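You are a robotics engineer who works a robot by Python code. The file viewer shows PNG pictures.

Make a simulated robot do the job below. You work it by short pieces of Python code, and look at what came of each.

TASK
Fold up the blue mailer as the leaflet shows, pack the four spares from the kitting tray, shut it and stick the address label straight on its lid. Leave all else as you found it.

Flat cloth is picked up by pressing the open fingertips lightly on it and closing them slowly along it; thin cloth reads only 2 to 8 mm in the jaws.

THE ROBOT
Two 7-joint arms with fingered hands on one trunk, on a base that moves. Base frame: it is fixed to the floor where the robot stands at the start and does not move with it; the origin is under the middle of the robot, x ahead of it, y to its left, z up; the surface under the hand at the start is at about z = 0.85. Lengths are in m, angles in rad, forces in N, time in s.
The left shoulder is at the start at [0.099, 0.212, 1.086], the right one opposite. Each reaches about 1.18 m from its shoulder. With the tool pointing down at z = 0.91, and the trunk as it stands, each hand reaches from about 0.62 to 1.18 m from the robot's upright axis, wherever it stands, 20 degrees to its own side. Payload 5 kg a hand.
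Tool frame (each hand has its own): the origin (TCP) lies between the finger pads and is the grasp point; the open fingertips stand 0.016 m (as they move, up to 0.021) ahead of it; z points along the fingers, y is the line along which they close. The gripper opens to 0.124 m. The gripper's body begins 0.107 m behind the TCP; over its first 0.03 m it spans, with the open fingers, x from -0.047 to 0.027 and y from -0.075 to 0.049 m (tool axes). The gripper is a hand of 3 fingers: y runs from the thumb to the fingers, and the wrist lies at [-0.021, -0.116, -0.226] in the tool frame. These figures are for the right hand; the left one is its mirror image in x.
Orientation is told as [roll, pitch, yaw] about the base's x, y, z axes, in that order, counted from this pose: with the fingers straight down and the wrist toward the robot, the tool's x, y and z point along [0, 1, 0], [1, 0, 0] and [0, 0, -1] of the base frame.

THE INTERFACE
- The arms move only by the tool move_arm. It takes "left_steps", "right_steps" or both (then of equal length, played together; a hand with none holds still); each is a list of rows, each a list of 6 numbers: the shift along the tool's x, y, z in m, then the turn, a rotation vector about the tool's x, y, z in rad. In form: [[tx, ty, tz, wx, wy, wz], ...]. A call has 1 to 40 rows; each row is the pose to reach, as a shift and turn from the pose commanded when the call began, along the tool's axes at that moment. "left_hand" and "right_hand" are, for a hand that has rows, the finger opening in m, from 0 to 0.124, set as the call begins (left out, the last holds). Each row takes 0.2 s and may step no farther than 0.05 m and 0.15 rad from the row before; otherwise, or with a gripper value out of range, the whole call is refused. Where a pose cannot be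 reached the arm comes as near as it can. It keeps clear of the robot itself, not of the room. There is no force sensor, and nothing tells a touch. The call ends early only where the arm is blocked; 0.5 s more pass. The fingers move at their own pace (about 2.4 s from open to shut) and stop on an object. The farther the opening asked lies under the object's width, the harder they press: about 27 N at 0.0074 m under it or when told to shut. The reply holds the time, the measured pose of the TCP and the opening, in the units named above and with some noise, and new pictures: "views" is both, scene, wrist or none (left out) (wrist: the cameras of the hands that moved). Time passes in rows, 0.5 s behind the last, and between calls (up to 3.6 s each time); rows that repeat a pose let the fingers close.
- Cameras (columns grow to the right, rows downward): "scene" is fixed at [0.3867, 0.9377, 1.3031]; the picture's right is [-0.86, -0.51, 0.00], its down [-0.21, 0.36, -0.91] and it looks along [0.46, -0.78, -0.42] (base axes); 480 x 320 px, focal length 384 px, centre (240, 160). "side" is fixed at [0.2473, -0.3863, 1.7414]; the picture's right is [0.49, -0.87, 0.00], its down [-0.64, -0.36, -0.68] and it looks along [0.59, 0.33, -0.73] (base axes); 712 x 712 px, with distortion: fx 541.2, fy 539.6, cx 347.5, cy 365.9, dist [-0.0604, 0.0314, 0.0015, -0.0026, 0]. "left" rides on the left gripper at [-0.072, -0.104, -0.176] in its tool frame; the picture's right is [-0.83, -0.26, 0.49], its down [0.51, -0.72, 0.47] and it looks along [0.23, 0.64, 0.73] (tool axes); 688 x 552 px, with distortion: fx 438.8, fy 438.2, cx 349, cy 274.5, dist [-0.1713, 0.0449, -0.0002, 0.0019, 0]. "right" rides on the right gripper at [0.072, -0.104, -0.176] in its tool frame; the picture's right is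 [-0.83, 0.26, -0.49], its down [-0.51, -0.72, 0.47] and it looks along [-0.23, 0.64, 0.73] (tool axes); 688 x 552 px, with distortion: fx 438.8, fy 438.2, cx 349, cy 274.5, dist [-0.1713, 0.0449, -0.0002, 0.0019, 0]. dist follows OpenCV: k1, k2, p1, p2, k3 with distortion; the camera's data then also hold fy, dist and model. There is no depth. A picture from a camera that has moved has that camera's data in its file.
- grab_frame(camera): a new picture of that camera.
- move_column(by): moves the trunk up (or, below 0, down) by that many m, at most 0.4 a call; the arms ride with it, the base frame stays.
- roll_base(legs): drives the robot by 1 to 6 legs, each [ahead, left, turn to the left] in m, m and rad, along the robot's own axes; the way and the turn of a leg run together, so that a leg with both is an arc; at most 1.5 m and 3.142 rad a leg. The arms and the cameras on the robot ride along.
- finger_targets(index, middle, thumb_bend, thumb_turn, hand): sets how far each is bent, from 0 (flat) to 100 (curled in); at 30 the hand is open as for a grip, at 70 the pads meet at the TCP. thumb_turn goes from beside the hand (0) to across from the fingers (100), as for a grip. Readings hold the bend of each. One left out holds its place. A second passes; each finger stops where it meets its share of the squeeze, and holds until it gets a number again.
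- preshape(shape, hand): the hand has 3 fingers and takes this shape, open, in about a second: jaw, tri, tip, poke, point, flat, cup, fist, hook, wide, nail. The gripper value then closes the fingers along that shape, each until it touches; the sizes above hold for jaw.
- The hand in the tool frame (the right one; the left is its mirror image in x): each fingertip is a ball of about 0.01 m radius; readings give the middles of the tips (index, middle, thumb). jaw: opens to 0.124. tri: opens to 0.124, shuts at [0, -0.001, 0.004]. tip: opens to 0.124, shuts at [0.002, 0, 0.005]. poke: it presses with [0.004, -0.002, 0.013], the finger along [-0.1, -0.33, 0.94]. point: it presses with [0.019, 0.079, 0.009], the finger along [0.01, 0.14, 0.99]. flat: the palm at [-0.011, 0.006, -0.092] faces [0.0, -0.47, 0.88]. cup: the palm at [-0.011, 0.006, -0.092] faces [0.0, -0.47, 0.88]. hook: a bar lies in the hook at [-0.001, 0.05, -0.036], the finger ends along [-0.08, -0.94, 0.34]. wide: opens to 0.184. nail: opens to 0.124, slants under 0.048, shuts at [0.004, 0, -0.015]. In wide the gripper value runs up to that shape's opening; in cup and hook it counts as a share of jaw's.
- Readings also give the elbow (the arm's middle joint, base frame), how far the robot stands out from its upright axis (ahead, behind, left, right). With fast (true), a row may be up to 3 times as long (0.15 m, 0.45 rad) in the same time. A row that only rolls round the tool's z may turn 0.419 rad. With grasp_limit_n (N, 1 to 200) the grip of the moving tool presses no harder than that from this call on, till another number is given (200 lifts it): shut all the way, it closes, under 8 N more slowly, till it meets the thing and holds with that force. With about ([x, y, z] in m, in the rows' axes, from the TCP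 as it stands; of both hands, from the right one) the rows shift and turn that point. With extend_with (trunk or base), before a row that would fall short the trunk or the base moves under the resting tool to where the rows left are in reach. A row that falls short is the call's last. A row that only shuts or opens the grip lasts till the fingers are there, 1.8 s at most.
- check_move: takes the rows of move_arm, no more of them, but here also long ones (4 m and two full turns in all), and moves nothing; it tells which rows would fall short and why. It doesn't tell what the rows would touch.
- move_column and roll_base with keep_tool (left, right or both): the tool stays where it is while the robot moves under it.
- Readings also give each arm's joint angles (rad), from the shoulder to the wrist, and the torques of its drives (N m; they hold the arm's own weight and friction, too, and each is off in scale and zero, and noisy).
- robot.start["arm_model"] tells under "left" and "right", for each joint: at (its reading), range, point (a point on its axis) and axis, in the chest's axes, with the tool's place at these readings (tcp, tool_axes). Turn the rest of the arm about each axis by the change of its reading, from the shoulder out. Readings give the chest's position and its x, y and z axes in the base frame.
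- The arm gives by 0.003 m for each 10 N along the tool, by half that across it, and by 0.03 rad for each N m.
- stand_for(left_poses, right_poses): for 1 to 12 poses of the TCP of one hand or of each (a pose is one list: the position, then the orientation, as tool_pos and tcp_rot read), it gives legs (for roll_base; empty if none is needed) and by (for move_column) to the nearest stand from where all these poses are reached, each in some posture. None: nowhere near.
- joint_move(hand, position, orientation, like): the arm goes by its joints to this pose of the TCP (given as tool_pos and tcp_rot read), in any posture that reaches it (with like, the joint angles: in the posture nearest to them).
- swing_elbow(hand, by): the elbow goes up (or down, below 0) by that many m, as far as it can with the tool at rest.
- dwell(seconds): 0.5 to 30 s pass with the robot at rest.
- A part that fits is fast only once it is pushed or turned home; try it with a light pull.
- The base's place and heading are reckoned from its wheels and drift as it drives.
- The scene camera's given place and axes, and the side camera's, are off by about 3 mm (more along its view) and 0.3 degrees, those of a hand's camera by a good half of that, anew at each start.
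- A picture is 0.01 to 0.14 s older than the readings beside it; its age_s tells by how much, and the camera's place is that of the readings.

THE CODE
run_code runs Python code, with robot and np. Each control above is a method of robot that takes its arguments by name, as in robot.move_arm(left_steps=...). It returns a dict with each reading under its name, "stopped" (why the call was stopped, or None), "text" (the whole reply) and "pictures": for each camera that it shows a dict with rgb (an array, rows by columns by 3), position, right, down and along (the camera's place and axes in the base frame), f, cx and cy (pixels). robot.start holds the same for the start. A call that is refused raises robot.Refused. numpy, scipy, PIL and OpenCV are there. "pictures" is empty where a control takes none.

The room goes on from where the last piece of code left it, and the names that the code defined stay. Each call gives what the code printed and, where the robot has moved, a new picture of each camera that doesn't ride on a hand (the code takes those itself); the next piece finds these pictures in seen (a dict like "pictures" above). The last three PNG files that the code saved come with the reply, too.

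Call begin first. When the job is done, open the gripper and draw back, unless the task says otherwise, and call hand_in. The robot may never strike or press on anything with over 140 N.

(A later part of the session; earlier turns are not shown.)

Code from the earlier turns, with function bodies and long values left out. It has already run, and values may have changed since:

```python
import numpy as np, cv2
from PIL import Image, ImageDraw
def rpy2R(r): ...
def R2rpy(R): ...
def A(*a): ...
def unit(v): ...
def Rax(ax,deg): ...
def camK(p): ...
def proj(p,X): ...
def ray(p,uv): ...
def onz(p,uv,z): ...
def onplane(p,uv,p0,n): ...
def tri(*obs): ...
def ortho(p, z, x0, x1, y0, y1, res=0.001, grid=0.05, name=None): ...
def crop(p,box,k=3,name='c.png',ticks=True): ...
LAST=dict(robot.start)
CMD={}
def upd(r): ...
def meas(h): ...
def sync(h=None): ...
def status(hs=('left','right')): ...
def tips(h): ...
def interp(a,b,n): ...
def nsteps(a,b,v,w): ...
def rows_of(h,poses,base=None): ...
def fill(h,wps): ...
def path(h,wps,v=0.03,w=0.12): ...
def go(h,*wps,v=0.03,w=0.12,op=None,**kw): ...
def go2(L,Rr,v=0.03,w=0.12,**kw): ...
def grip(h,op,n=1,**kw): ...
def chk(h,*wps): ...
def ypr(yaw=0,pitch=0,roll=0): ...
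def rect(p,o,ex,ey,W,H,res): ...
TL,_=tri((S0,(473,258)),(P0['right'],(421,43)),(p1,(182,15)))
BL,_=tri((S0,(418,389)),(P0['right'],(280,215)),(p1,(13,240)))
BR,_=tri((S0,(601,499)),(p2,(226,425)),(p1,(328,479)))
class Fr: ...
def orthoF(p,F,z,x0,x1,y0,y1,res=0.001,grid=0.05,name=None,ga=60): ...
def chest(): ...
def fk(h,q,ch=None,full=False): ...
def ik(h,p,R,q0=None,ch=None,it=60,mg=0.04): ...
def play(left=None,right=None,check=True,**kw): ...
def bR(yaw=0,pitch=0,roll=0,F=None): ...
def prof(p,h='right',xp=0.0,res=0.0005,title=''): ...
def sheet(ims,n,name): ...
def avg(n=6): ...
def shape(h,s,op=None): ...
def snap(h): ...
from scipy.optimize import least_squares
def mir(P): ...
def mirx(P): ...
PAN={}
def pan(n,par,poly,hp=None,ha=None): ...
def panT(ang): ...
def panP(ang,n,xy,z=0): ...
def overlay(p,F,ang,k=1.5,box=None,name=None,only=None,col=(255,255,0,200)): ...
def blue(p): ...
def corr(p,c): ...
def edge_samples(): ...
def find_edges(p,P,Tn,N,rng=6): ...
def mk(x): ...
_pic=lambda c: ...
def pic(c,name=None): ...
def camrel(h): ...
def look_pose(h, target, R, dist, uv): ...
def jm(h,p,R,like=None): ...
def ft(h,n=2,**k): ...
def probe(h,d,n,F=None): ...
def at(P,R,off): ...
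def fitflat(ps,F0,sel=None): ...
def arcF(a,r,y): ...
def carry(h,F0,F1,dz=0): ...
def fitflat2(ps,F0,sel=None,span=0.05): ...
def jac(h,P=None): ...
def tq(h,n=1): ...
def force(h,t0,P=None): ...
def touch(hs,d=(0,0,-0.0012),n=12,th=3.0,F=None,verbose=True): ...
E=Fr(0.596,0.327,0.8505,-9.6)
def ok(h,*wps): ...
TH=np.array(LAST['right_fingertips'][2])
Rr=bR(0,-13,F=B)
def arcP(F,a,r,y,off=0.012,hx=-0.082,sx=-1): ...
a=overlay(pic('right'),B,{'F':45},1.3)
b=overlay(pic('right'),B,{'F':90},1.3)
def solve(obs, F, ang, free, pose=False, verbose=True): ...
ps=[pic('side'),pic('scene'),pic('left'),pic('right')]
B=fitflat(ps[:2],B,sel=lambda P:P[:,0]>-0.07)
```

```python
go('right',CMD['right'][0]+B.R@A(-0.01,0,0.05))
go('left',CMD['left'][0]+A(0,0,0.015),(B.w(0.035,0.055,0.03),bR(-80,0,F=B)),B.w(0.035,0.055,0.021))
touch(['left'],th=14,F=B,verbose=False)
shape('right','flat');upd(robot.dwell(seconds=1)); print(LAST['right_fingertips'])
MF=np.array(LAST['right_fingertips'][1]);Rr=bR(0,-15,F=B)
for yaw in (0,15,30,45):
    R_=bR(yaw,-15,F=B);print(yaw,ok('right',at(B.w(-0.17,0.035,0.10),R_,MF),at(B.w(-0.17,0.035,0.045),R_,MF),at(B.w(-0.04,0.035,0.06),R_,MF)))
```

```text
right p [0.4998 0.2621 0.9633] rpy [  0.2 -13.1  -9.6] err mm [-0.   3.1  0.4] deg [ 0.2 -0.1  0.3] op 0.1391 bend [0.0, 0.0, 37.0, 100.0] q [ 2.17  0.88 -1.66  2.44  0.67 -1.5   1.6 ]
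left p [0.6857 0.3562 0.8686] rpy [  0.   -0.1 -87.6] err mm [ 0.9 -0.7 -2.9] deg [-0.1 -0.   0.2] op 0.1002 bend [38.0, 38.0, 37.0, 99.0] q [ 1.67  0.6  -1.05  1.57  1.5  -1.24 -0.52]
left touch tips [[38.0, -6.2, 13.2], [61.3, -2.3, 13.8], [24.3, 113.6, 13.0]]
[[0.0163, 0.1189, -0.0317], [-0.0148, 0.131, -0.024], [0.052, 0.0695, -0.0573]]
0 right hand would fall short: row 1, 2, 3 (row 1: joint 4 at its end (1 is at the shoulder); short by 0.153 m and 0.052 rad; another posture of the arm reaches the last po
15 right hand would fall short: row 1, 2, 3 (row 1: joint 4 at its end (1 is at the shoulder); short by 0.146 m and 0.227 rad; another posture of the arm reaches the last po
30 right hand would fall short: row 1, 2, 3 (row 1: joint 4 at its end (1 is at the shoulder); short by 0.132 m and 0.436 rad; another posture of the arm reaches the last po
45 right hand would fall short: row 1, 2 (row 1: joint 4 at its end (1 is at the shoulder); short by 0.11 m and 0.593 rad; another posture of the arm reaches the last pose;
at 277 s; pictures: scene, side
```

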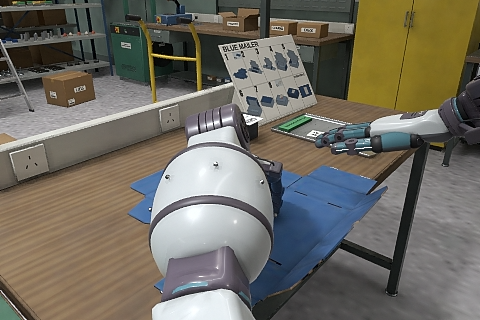

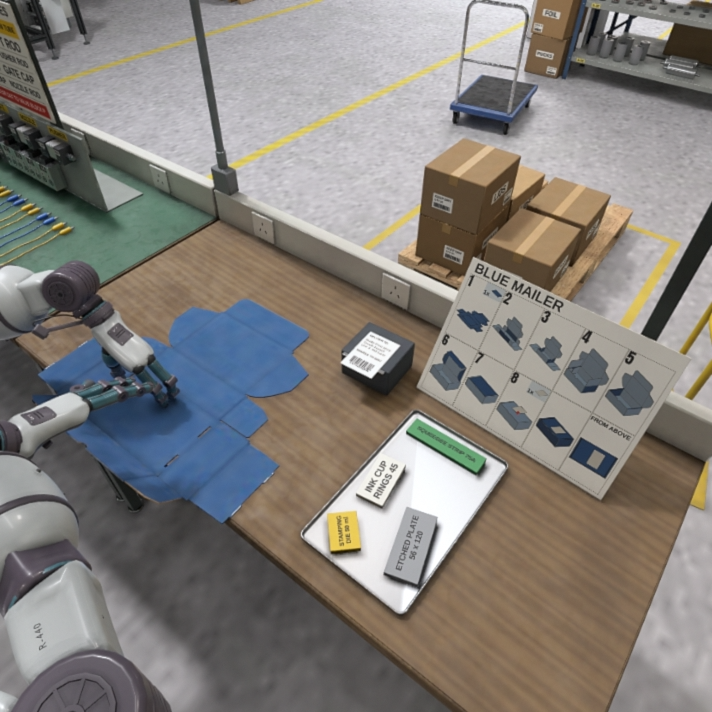

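```python
go('right',(B.w(-0.12,-0.10,0.16),bR(20,-15,F=B)))
shape('right','poke');upd(robot.dwell(seconds=1)); print(LAST['right_fingertips'])
IX=np.array(LAST['right_fingertips'][0]);Rr=bR(45,-20,F=B)
go('right',at(B.w(-0.16,0.025,0.13),Rr,IX),at(B.w(-0.16,0.025,0.045),Rr,IX),v=0.02)
t0=tq('right',3)
prev=45
for a1 in (70,90,110,130):
    play(right=[at(arcP(B,a,0.068,0.025,off=0.013),Rr,IX) for a in np.arange(prev+5,a1+.1,5)],quiet=True);prev=a1
    print(a1,(B.l(tips('right')[0])*1000).round(1),LAST['right_fingertips'][0],(np.array(LAST['right_joint torques'])-t0).round(2))
ps=[pic('side'),pic('scene'),pic('left'),pic('right')]
sheet([overlay(ps[2],B,{'F':130},1.3),overlay(ps[3],B,{'F':130},1.3)],2,'a.png')
play(right=[at(arcP(B,a,0.068,0.025,off=0.013),Rr,IX) for a in np.arange(125,64,-5)],quiet=True)
ps=[pic('side'),pic('scene'),pic('left'),pic('right')]
B=fitflat(ps[:2],B,sel=lambda P:P[:,0]>-0.07)
sheet([overlay(ps[2],B,{'F':90},1.3),overlay(ps[3],B,{'F':90},1.3)],2,'b.png')
```

```text
right p [0.5103 0.227  1.0101] rpy [  0.  -15.2  12. ] err mm [ 0.2  2.5 -0.4] deg [ 0.  -0.2 -0.1] op 0.1187 bend [0.0, 0.0, 32.0, 0.0] q [ 2.24  1.1  -1.62  2.39  0.86 -1.04  1.1 ]
[[0.0051, 0.0012, 0.0038], [-0.0133, -0.0047, -0.0569], [0.0094, -0.0038, -0.0503]]
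right p [0.4883 0.3497 0.9005] rpy [  0.2 -20.1  37.1] err mm [-0.4  1.5  1.8] deg [ 0.2  0.  -0. ] op 0.0 bend [71.0, 93.0, 100.0, 100.0] q [ 2.    0.97 -1.7   2.36  0.58 -0.7   0.98]
70 [-118.3   26.1   61.3] [0.0041, 0.0014, 0.0041] [ 2.36 -0.98  2.01 -2.27 -0.49  0.09  0.04]
90 [-99.2  27.5  69.8] [0.0057, 0.0013, 0.0039] [ 5.03 -0.26  3.25 -4.04 -0.69  0.08 -0.05]
110 [-74.5  24.8  70.9] [0.0051, -0.0005, 0.0036] [ 5.25 -1.54  2.57 -3.44 -0.53  0.06 -0.1 ]
130 [-49.8  26.3  65.2] [0.0049, 0.0007, 0.004] [ 6.08 -1.68  2.54 -4.6  -0.38 -0.01 -0.17]
Fr(0.6425,0.3071,0.8505,-7.85) in T [-129.8   -6.7    0. ] n 117 rms 0.21
at 294 s; pictures: scene, side, a.png, b.png
```

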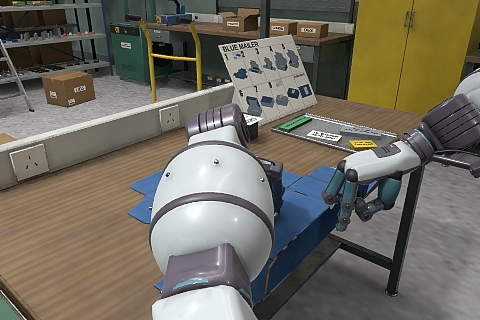

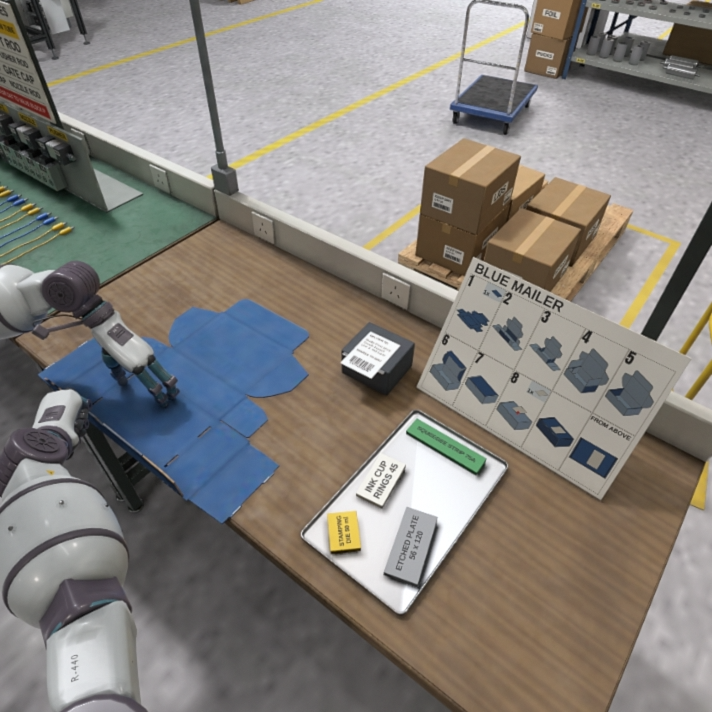

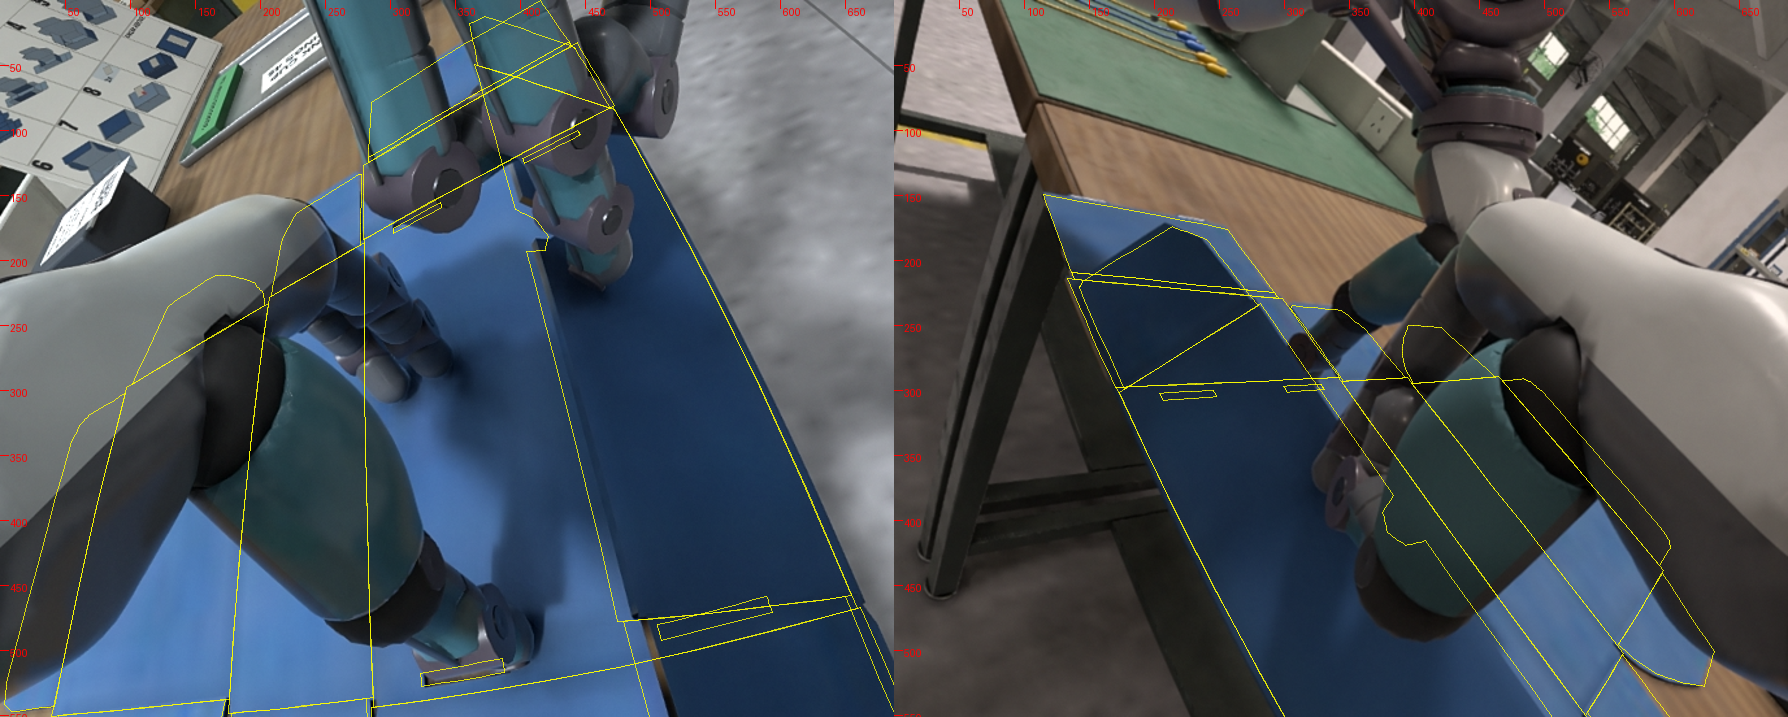

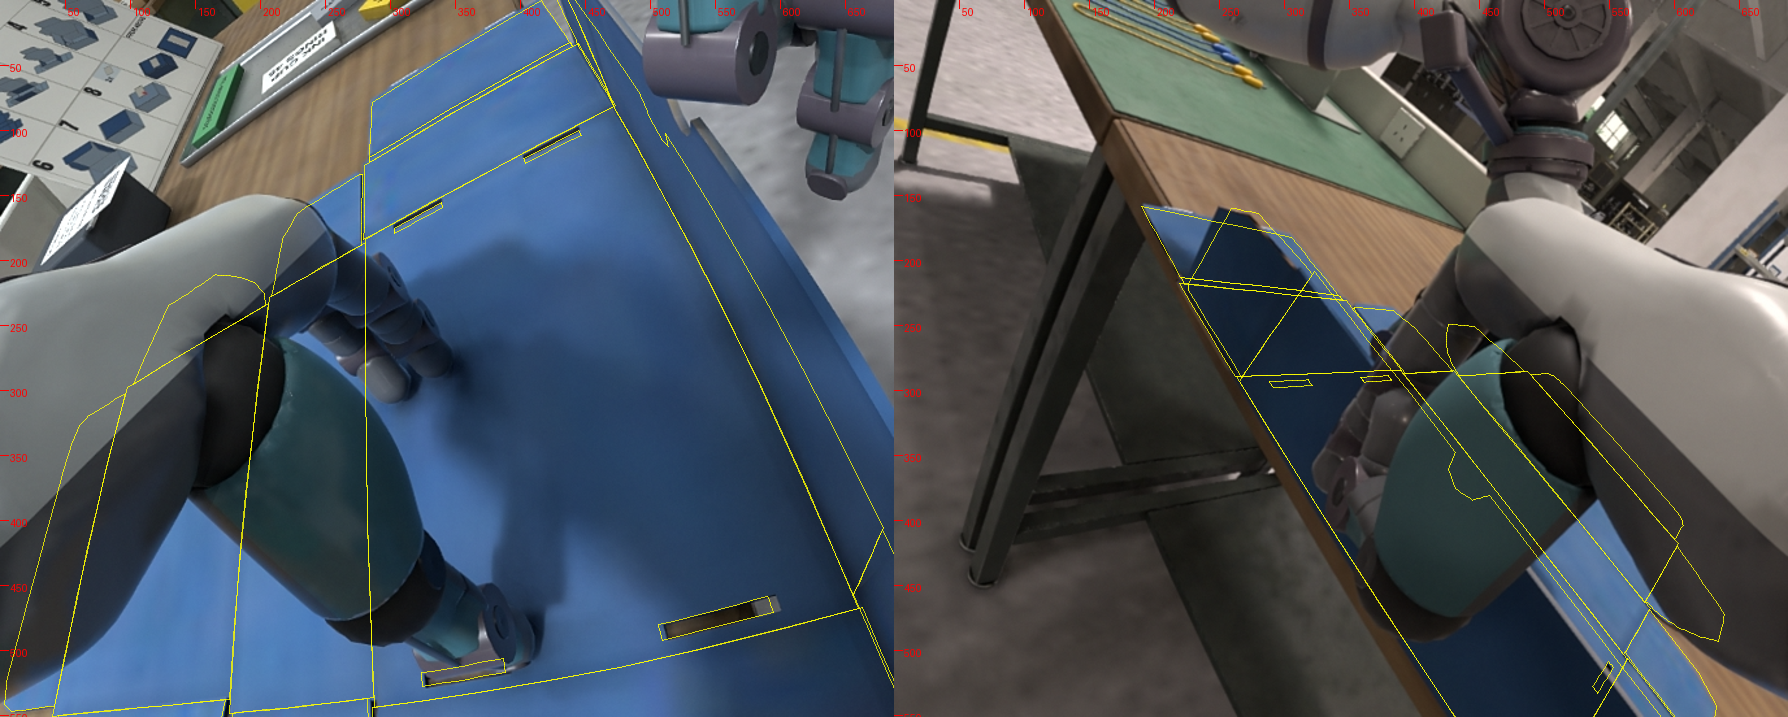

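```python
_,ANG=solve([(ps[2],'F',(-162.5,11),(698/1.3,121/1.3))],B,{'F':85},['F'])
play(right=[at(arcP(B,a,0.068,0.025,off=0.013),Rr,IX) for a in list(np.arange(70,140.1,5))+[140,140]+list(np.arange(135,69,-5))],quiet=True)
go('right',CMD['right'][0]+A(0,0,0.06))
ps=[pic('side'),pic('scene'),pic('left'),pic('right')]
B=fitflat(ps[:2],B,sel=lambda P:P[:,0]>-0.07)
sheet([overlay(ps[2],B,{'F':90},1.3),overlay(ps[3],B,{'F':90},1.3)],2,'b.png')
```

```text
Fr(0.6425,0.3071,0.8505,-7.85) {'F': 83.1} res [-0.3 -1.8]
right p [0.5309 0.3428 0.9762] rpy [ -0.1 -20.2  37.1] err mm [0.2 0.5 1.1] deg [ 0.1 -0.2 -0.1] op 0.0 bend [71.0, 93.0, 100.0, 100.0] q [ 2.17  0.94 -1.69  2.29  0.84 -0.68  0.87]
Fr(0.6425,0.3071,0.8505,-7.86) in T [-129.8   -6.6    0. ] n 118 rms 0.21
at 302 s; pictures: scene, side, b.png
```

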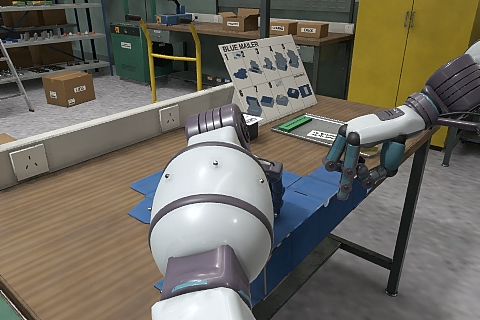

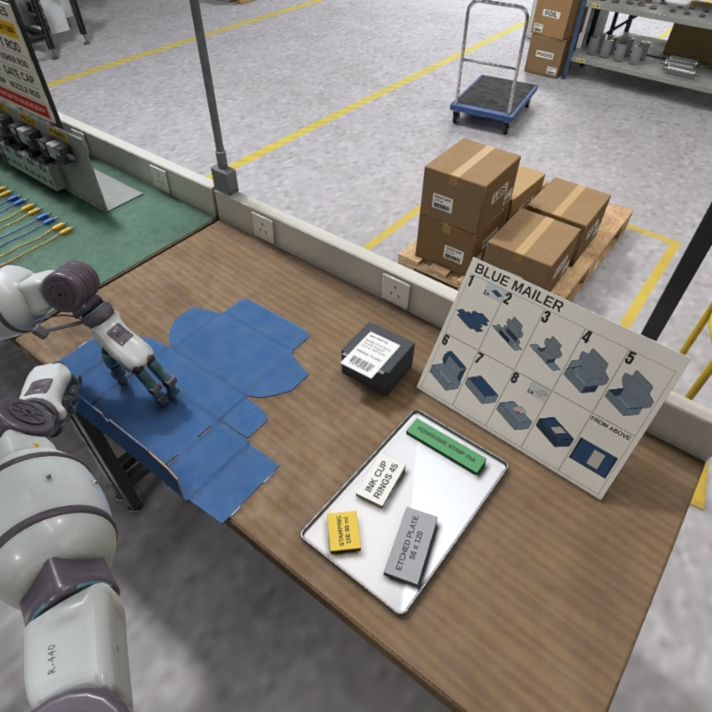

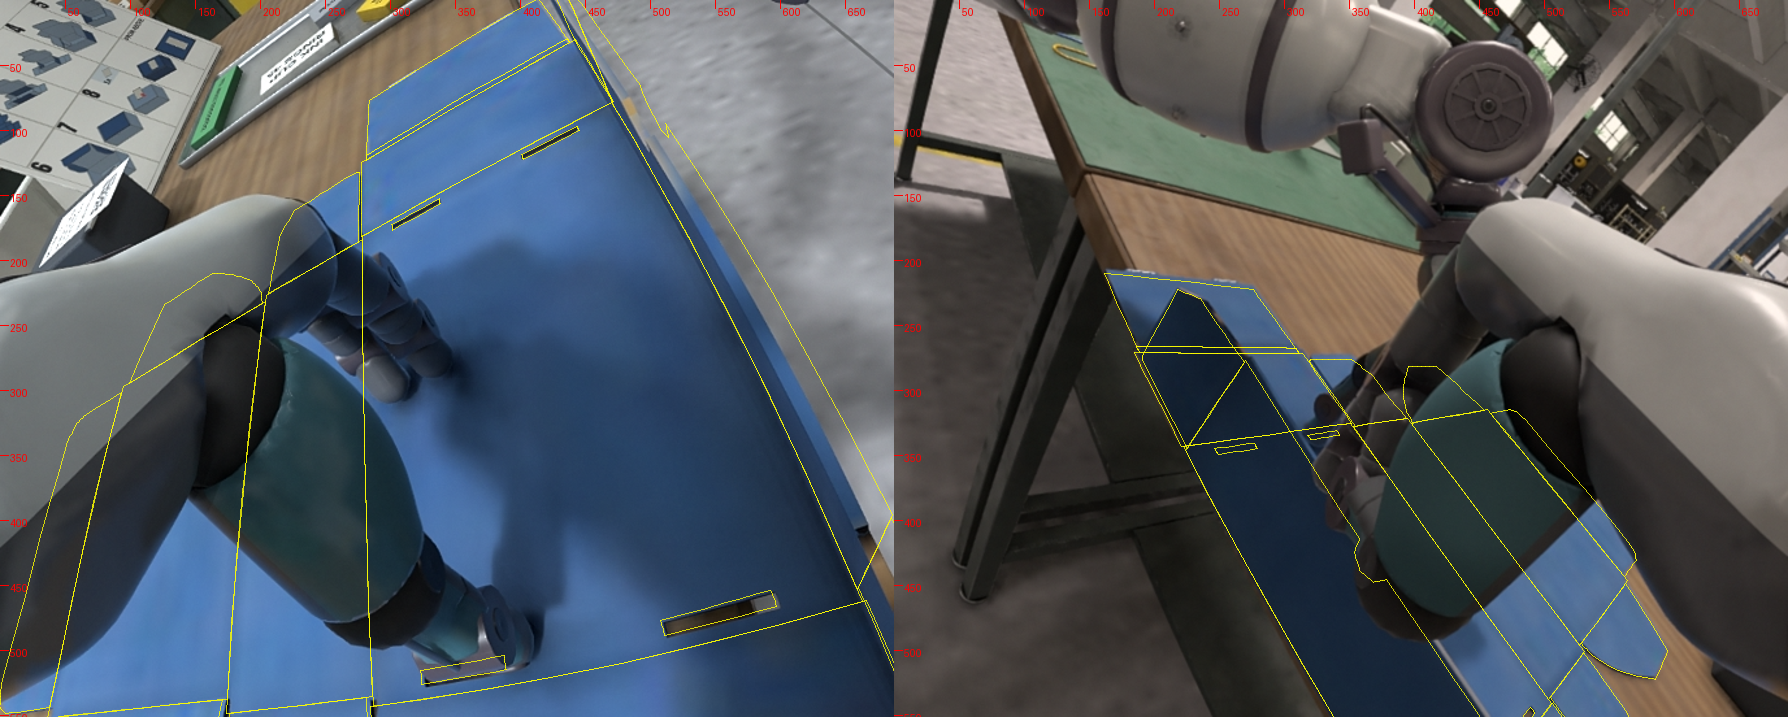

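```python
ANG={'F':93.5}
go('left',CMD['left'][0]+A(0,0,0.12),(B.w(0.0,0.28,0.16),bR(-60,0,F=B)))
go('right',(B.w(-0.05,-0.25,0.18),bR(60,-20,F=B)))
shape('left','flat');shape('right','nail',0.046)
ft('right',n=3,index=0,middle=0)
def drive(legs):
    r=upd(robot.roll_base(legs=legs)); print(r['robot x, y, heading'],r['stopped'],r['stands out'])
    a=avg(2)
    for h in a: CMD[h]=a[h][:2]
drive([[0.19,0,0]])
TH=np.array(LAST['right_fingertips'][2]);ML=np.array(LAST['left_fingertips'][1]);print(LAST['left_fingertips'])
for yaw in (70,80,90):
    R_=bR(yaw,-30,F=B)
    print(yaw,ok('right',at(B.w(0.33,-0.14,0.10),R_,TH),at(B.w(0.33,-0.14,0.025),R_,TH),at(B.w(0.25,-0.1,0.2),R_,TH),at(B.w(0.08,-0.1,0.26),R_,TH),at(B.w(-0.1,-0.1,0.18),R_,TH)))
for yaw in (-70,-80,-90):
    R_=bR(yaw,-5,F=B)
    print(yaw,ok('left',at(B.w(-0.066,0.25,0.10),R_,ML),at(B.w(-0.066,0.25,0.0),R_,ML),at(B.w(0.02,0.09,0.012),R_,ML)))
```

```text
left p [0.6805 0.5843 1.0096] rpy [ -0.2   0.2 -68.2] err mm [-0.3 -0.2 -0.9] deg [ 0.1  0.3 -0.3] op 0.1002 bend [38.0, 38.0, 37.0, 98.0] q [ 1.72  1.01 -0.89  1.79  1.62 -1.32 -0.3 ]
right p [0.5599 0.0668 1.0286] rpy [ -0.2 -20.4  52.4] err mm [ 1.1  0.5 -1.9] deg [ 0.2 -0.4  0.2] op 0.0 bend [71.0, 93.0, 100.0, 100.0] q [ 2.21  1.26 -1.62  1.84  2.25 -0.78 -0.8 ]
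right [[0.0161, 0.1195, -0.0292], [-0.0153, 0.1089, -0.0114], [0.0027, -0.0342, -0.0161]] [0.0, 13.0, 37.0, 100.0]
[0.097, 0.4345, -0.196] None [0.835, 0.281, 0.699, 0.736]
[[-0.0154, 0.1192, -0.0309], [0.0144, 0.1299, -0.0243], [-0.0526, 0.0694, -0.0574]]
70 OK
80 OK
90 OK
-70 OK
-80 OK
-90 OK
at 321 s; pictures: scene, side
```

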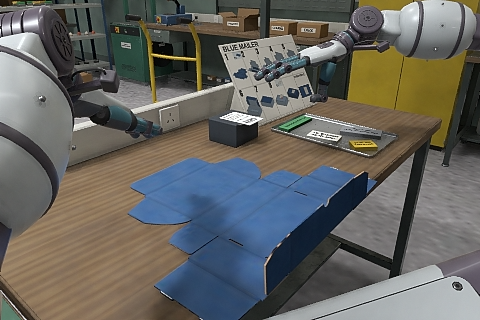

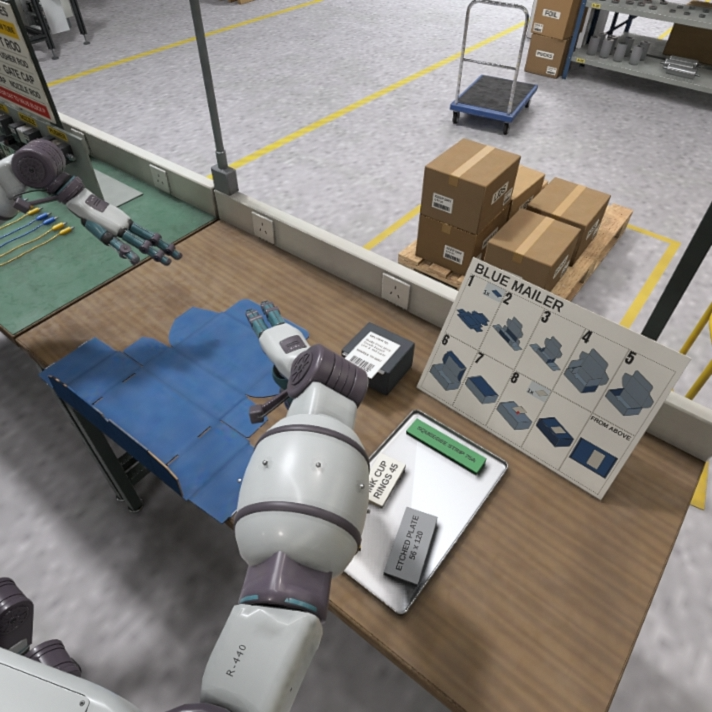

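```python
lib6=r'''
from scipy.optimize import brentq
def chain(base,tip,Ls,cpl,out):
    # planar chain from base to tip, bulging toward 'out'
    d=np.linalg.norm(tip-base);e1=(tip-base)/d;e2=unit(out-(out@e1)*e1)
    def pts(t):
        a=np.cumsum([0,t,t*cpl]);return np.cumsum(np.c_[np.cos(a),-np.sin(a)]*np.array(Ls)[:,None],0)
    t=0 if d>=sum(Ls)-1e-6 else brentq(lambda t:np.linalg.norm(pts(t)[-1])-d,0,2.2) if np.linalg.norm(pts(2.2)[-1])<d else 2.2
    P=pts(t);an=-np.arctan2(P[-1,1],P[-1,0]);c,s=np.cos(an),np.sin(an);P=P@np.array([[c,s],[-s,c]])*(d/np.linalg.norm(P[-1]))
    return [base]+[base+x*e1+y*e2 for x,y in P]
def handcaps(h,ft=None):
    m=A(1,1,1) if h=='right' else A(-1,1,1)
    ft=np.array(LAST[h+'_fingertips'] if ft is None else ft)*m
    C=[]
    for nm,b,t,Ls in (('i',A(0.012,0.043,-0.093),ft[0],(0.049,0.031,0.021)),('m',A(-0.015,0.043,-0.097),ft[1],(0.056,0.035,0.022))):
        v=t-b;P=chain(b,t,Ls,0.7,A(0,v[2],-v[1]))
        C+=[(nm+'1',P[0],P[1],0.0115),(nm+'2',P[1],P[2],0.0105),(nm+'3',P[2],P[3],0.010)]
    b=A(0.012,-0.034,-0.116);t=ft[2];v=t-b
    P=chain(b,t,(0.058,0.040,0.028),1.6,A(0,-v[2],v[1])+A(0.02,0,0)*(t[0]>0.008))
    C+=[('t1',P[0],P[0]*0.35+P[1]*0.65,0.020),('t1b',P[0],P[1],0.015),('t2',P[1],P[2],0.012),('t3',P[2],P[3],0.0105)]
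    for x in (-0.017,0.010): C.append(('palm',A(x,0.028,-0.104),A(x,-0.05,-0.138),0.020))
    C+=[('flange',A(-0.015,-0.065,-0.158),A(-0.021,-0.085,-0.185),0.038),('wrist',A(-0.021,-0.116,-0.226),A(-0.021,-0.116,-0.2261),0.062),('cam',A(0.075,-0.112,-0.186),A(0.075,-0.112,-0.1861),0.021)]
    return [(n,a*m,b*m,r) for n,a,b,r in C]
def spheres(h,pose=None,ft=None,q=None,arm=True):
    p,R=pose or meas(h);C=[(n,p+R@a,p+R@b,r) for n,a,b,r in handcaps(h,ft)]
    if arm:
        if q is None: q=LAST[h+'_joint angles'] if pose is None else ik(h,p,R)[0]
        pt=fk(h,q,full=True)[3];w=pt[5];e=pt[3];u=unit(e-w)
        C+=[('fore',w+u*0.17,w+u*0.21,0.08),('fore2',w,e,0.05),('elbow',e,e+1e-4,0.07)]
    N=[];P=[];Rr=[]
    for n,a,b,r in C:
        k=max(1,int(np.linalg.norm(b-a)/(r*0.4)))
        for t in np.linspace(0,1,k+1): N.append(n);P.append(a+(b-a)*t);Rr.append(r)
    return np.array(N),np.array(P),np.array(Rr)
def dist_poly(P,poly):
    a=poly[:,:2];b=np.roll(a,-1,0);Q=P[:,None,:2];ab=b-a
    t=np.clip(((Q-a)*ab).sum(-1)/(ab*ab).sum(-1),0,1);d=np.linalg.norm(Q-(a+t[...,None]*ab),axis=-1).min(1)
    cr=((a[:,1]>Q[...,1])!=(b[:,1]>Q[...,1]))&(Q[...,0]<(ab[:,0])*(Q[...,1]-a[:,1])/(ab[:,1]+1e-12)+a[:,0])
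    d[cr.sum(1)%2==1]=0
    return np.hypot(d,P[:,2]+0.001)-0.001
def dbox(P,lo,hi): return np.linalg.norm(np.maximum(np.maximum(np.array(lo)-P,P-np.array(hi)),0),axis=1)
def clear(h,pose=None,F=None,ang=None,ft=None,lim=0.008,other=None,q=None):
    N,P,r=spheres(h,pose,ft,q);D={}
    Q=E.l(P);D['table']=dbox(Q,(0,-1,-0.035),(0.66,1.5,0));D['rail']=dbox(Q,(0.63,-1,0),(0.70,1.5,0.10))
    D['disp']=dbox(P,(0.90,-0.11,0.85),(1.06,0.03,0.94))
    ex=unit(BR-BL);ey=unit(BL-TL);ez=np.cross(ex,ey);D['leaf']=dbox((P-TL)@np.array([ex,ey,ez]).T,(0,0,-0.002),(0.42,0.30,0.002))
    if F is not None:
        Tm=panT(ang);Q=F.l(P)
        for n,qq in PAN.items(): R,t=Tm[n];D[n]=dist_poly((Q-t)@R,qq['poly'])
    if other is not None:
        N2,P2,r2=other;D['other']=(np.linalg.norm(P[:,None]-P2,axis=-1)-r2).min(1)
    out=[]
    for k,d in D.items():
        d=d-r;s=[]
        for n in dict.fromkeys(N[d<lim]): s.append('%s %.0f'%(n,d[N==n].min()*1000))
        if s: out.append(k+':'+','.join(s))
    return ' | '.join(out)
def drawhand(p,h,im,box,k,pose=None):
    N,P,r=spheres(h,pose);d=ImageDraw.Draw(im,'RGBA');K,_,Rc,c=camK(p);uv=(proj(p,P)-A(*box[:2])+.5)*k;z=(P-c)@Rc[2]
    for u,zz,rr in zip(uv,z,r):
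        if zz>0.05: q=rr/zz*K[0,0]*k;d.ellipse([u[0]-q,u[1]-q,u[0]+q,u[1]+q],outline=(0,255,0,110))
'''
open('lib6.py','w').write(lib6); exec(lib6)
ps=[pic('side'),pic('scene'),pic('left'),pic('right')]
B=fitflat(ps[:2],B,sel=lambda P:P[:,0]>-0.07)
for p in ps[2:]: fitflat([p],B,sel=lambda P:P[:,0]>-0.07)
bx=(0,100,450,712);im=overlay(ps[0],B,ANG,1.6,bx);drawhand(ps[0],'left',im,bx,1.6);drawhand(ps[0],'right',im,bx,1.6);im.save('a.png')
bx=(0,0,480,320);im=overlay(ps[1],B,ANG,3,bx);drawhand(ps[1],'left',im,bx,3);drawhand(ps[1],'right',im,bx,3);im.save('b.png')
Rr=bR(85,-30,F=B);print(clear('right',at(B.w(0.345,-0.135,0.022),Rr,TH),B,ANG,lim=0.03))
Rl=bR(-85,-5,F=B);print(clear('left',at(B.w(-0.066,0.25,0.012),Rl,ML),B,ANG,lim=0.02))
```

```text
Fr(0.6426,0.3073,0.8505,-7.88) in T [-129.7   -6.4    0. ] n 144 rms 0.22
Fr(0.6440,0.3083,0.8505,-7.88) in T [-128.5   -5.2    0. ] n 68 rms 0.54
Fr(0.6422,0.3086,0.8505,-7.78) in T [-130.3   -5.3    0. ] n 83 rms 0.69
table:t2 7,t3 8 | disp:t1 28,palm 16,flange 2,wrist 11,fore2 23 | D:t3 22 | wR:t2 29,t3 27 | U:t3 19
table:m3 17 | IL:i3 14,m2 12,m3 0
at 321 s; pictures: a.png, b.png
```

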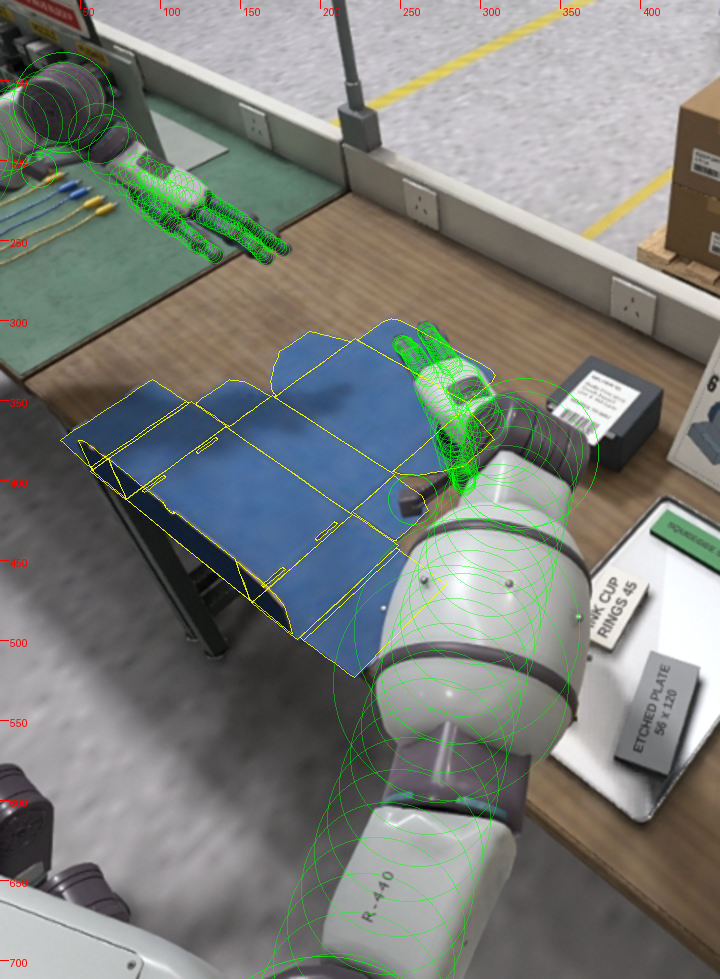

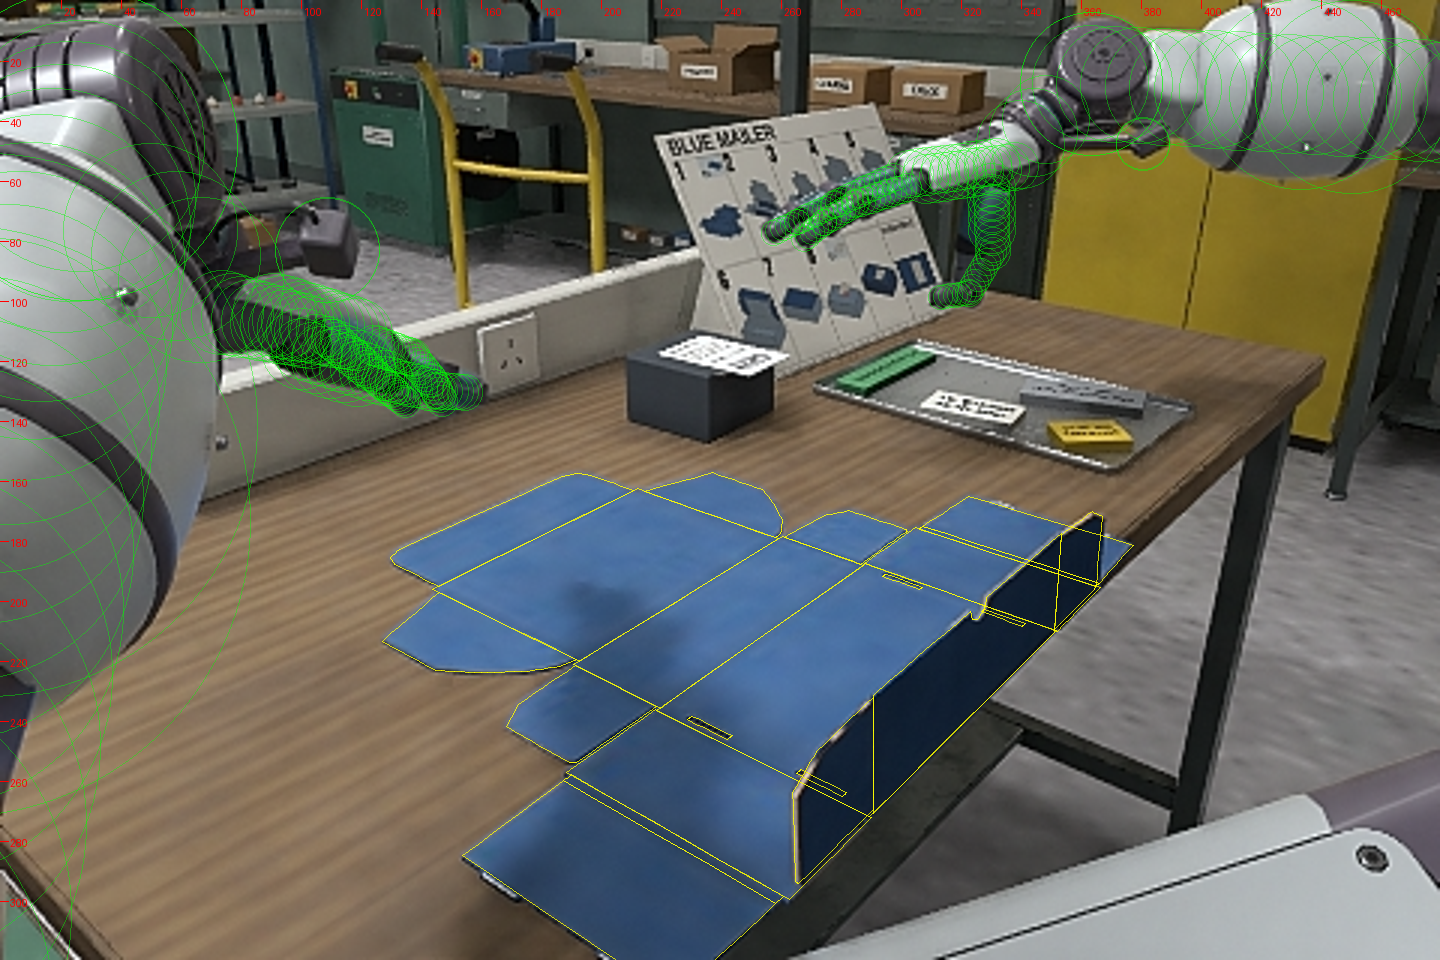

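```python
upd(robot.dwell(seconds=0.5));TH=np.array(LAST['right_fingertips'][2]);print(LAST['right_fingertips'])
Rr=bR(85,-22,F=B)
w=at(B.w(0.345,-0.16,0.11),Rr,TH);print(clear('right',w,B,ANG,lim=0.03))
go('right',w)
go('left',at(B.w(-0.066,0.255,0.08),Rl,ML),at(B.w(-0.066,0.255,0.018),Rl,ML))
ims=[]
for dz in (0.009,0.004,0.003):
    go('left',CMD['left'][0]+A(0,0,-dz),v=0.002,quiet=True);print((B.l(tips('left'))*1000).round(1).tolist())
    ims.append(overlay(pic('side'),B,ANG,2,(0,260,400,540)))
sheet(ims,2,'a.png')
```

```text
[[0.0161, 0.1195, -0.0292], [-0.016, 0.1308, -0.0239], [0.0027, -0.0342, -0.0161]]

right p [0.9751 0.14   0.9587] rpy [  0.  -21.9  76.9] err mm [1.6 2.3 0.3] deg [-0.1  0.  -0.2] op 0.1391 bend [0.0, 0.0, 37.0, 100.0] q [ 2.01  0.54 -1.44  0.9   2.44 -1.24 -1.37]
left p [0.6045 0.6977 0.8311] rpy [ -0.1  -5.1 -92.7] err mm [ 0.3  0.9 -1.9] deg [-0.1  0.1  0.2] op 0.0003 bend [0.0, 0.0, 32.0, 0.0] q [ 1.2   1.69 -1.01  2.21  2.17 -0.83 -1.25]
[[-96.0, 263.2, 16.2], [-64.4, 252.5, 11.2], [-137.8, 311.8, 37.7]]
[[-95.5, 263.2, 12.7], [-63.7, 251.8, 9.0], [-137.4, 311.9, 33.7]]
[[-96.0, 261.7, 11.6], [-64.8, 250.4, 9.2], [-138.0, 310.4, 32.4]]
at 331 s; pictures: scene, side, a.png
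```

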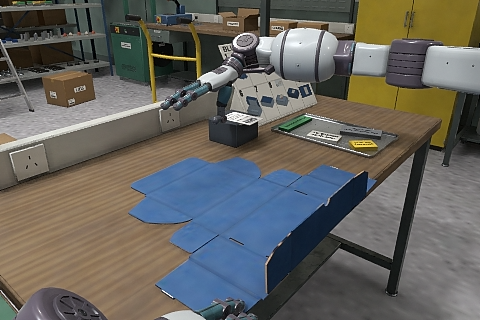

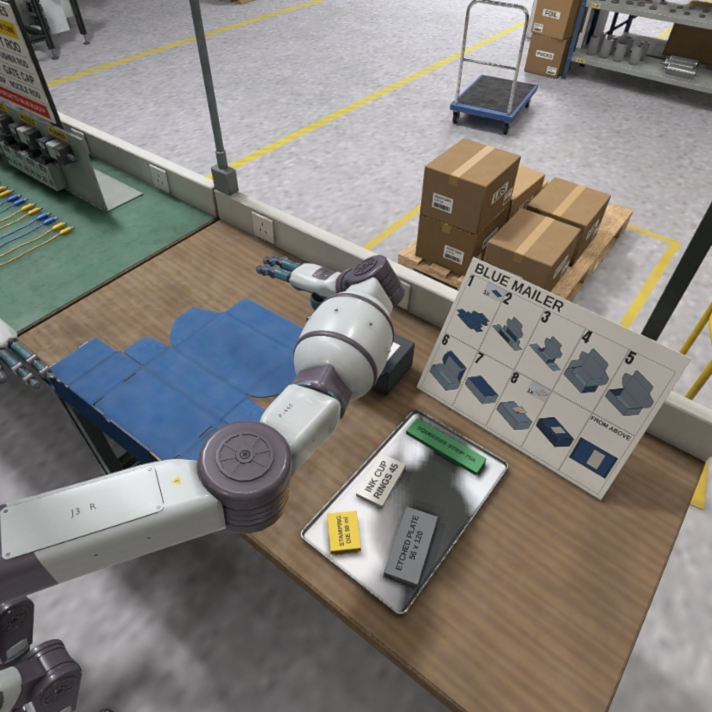

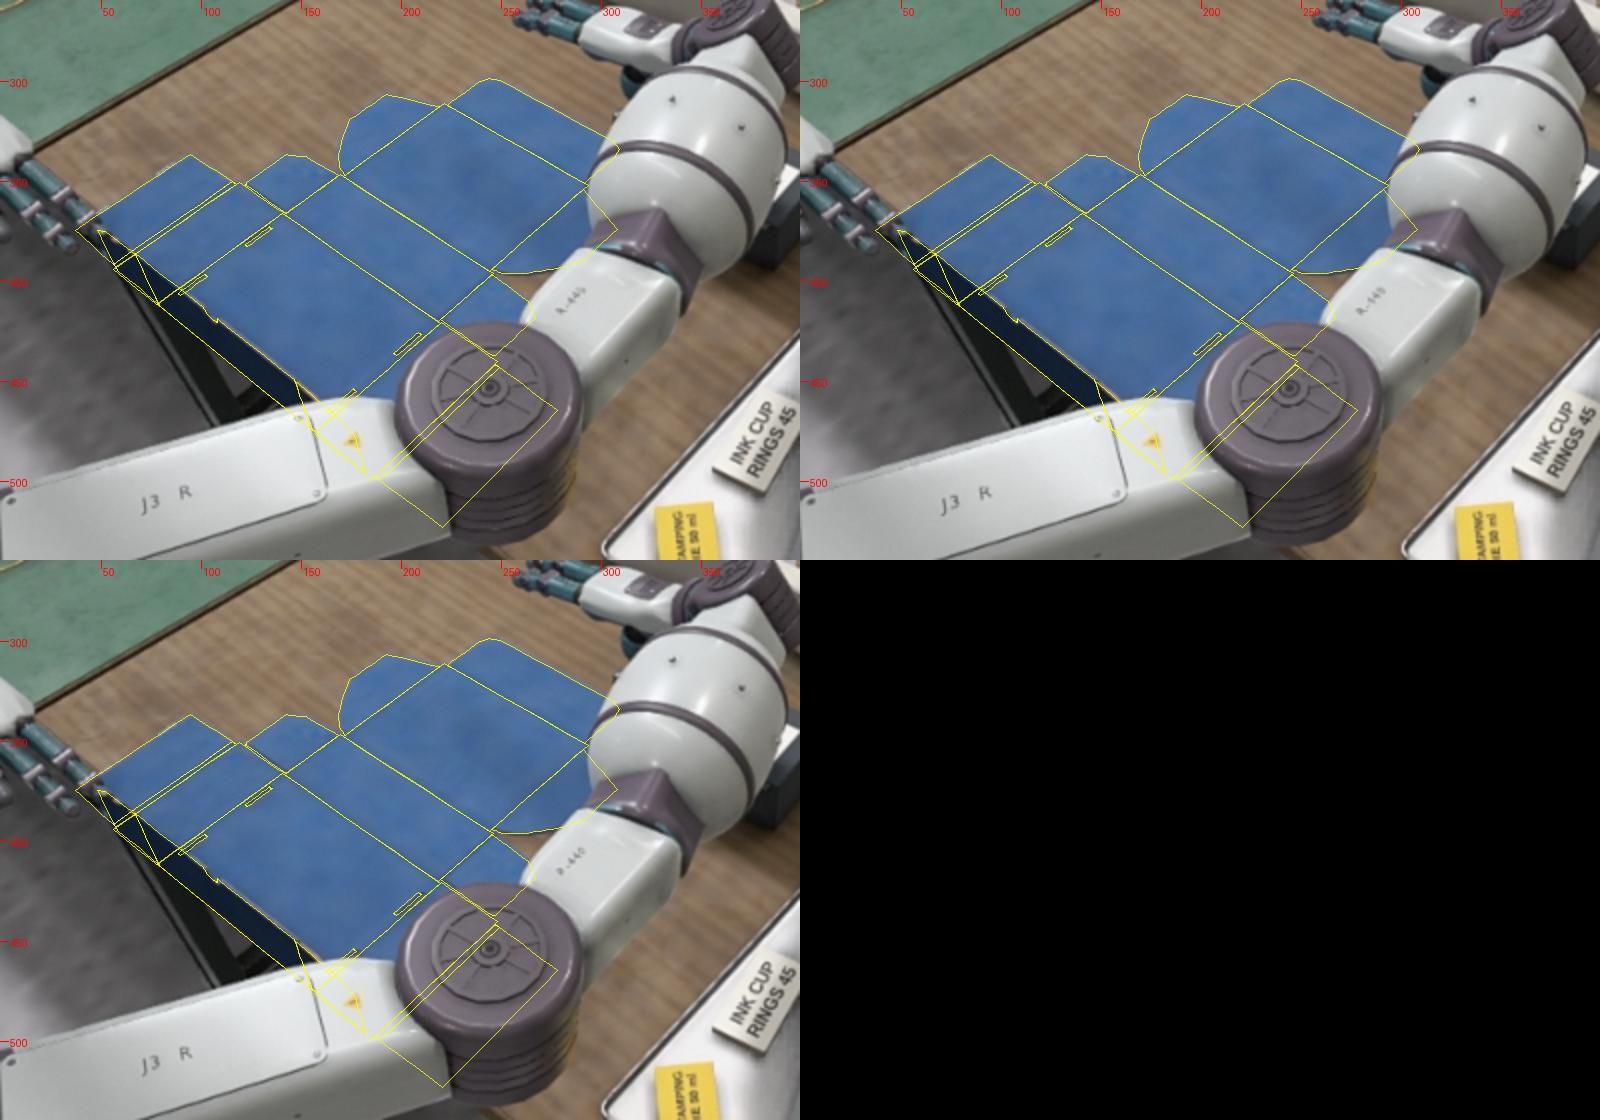

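```python
print(LAST['left_fingertips'],LAST['left_joint torques']);status()
p=pic('left');im=overlay(p,B,ANG,1.6);d=ImageDraw.Draw(im)
uv=(proj(p,E.w(np.array([[0,y,0] for y in np.linspace(-0.6,0.4,40)])))+.5)*1.6
d.line([tuple(u) for u in uv if u[0]>-5000],fill=(255,0,0));im.save('a.png')
p=pic('scene');bx=(100,150,440,320);im=overlay(p,B,ANG,4,bx);d=ImageDraw.Draw(im)
uv=(proj(p,E.w(np.array([[0,y,0] for y in np.linspace(-0.9,0.4,40)])))-A(100,150)+.5)*4
d.line([tuple(u) for u in uv if u[0]>-5000],fill=(255,0,0));im.save('b.png')
```

```text
[[-0.0154, 0.1192, -0.0309], [0.0146, 0.133, -0.0268], [-0.0526, 0.0694, -0.0574]] [11.39, 19.26, 13.12, 3.85, 0.4, -0.18, -0.77]
left p [0.6041 0.694  0.8184] rpy [  0.2  -6.3 -92.6] err mm [-0.1 -2.8  1.4] deg [-1.3 -0.2  0.3] op 0.0003 bend [0.0, 0.0, 32.0, 0.0] q [ 1.18  1.68 -1.03  2.2   2.19 -0.8  -1.3 ]
right p [0.9741 0.1404 0.9593] rpy [ -0.1 -21.9  76.9] err mm [0.6 2.7 0.9] deg [-0.1 -0.1 -0.3] op 0.1391 bend [0.0, 0.0, 37.0, 100.0] q [ 2.02  0.55 -1.44  0.91  2.44 -1.24 -1.36]
at 331 s; pictures: a.png, b.png
```

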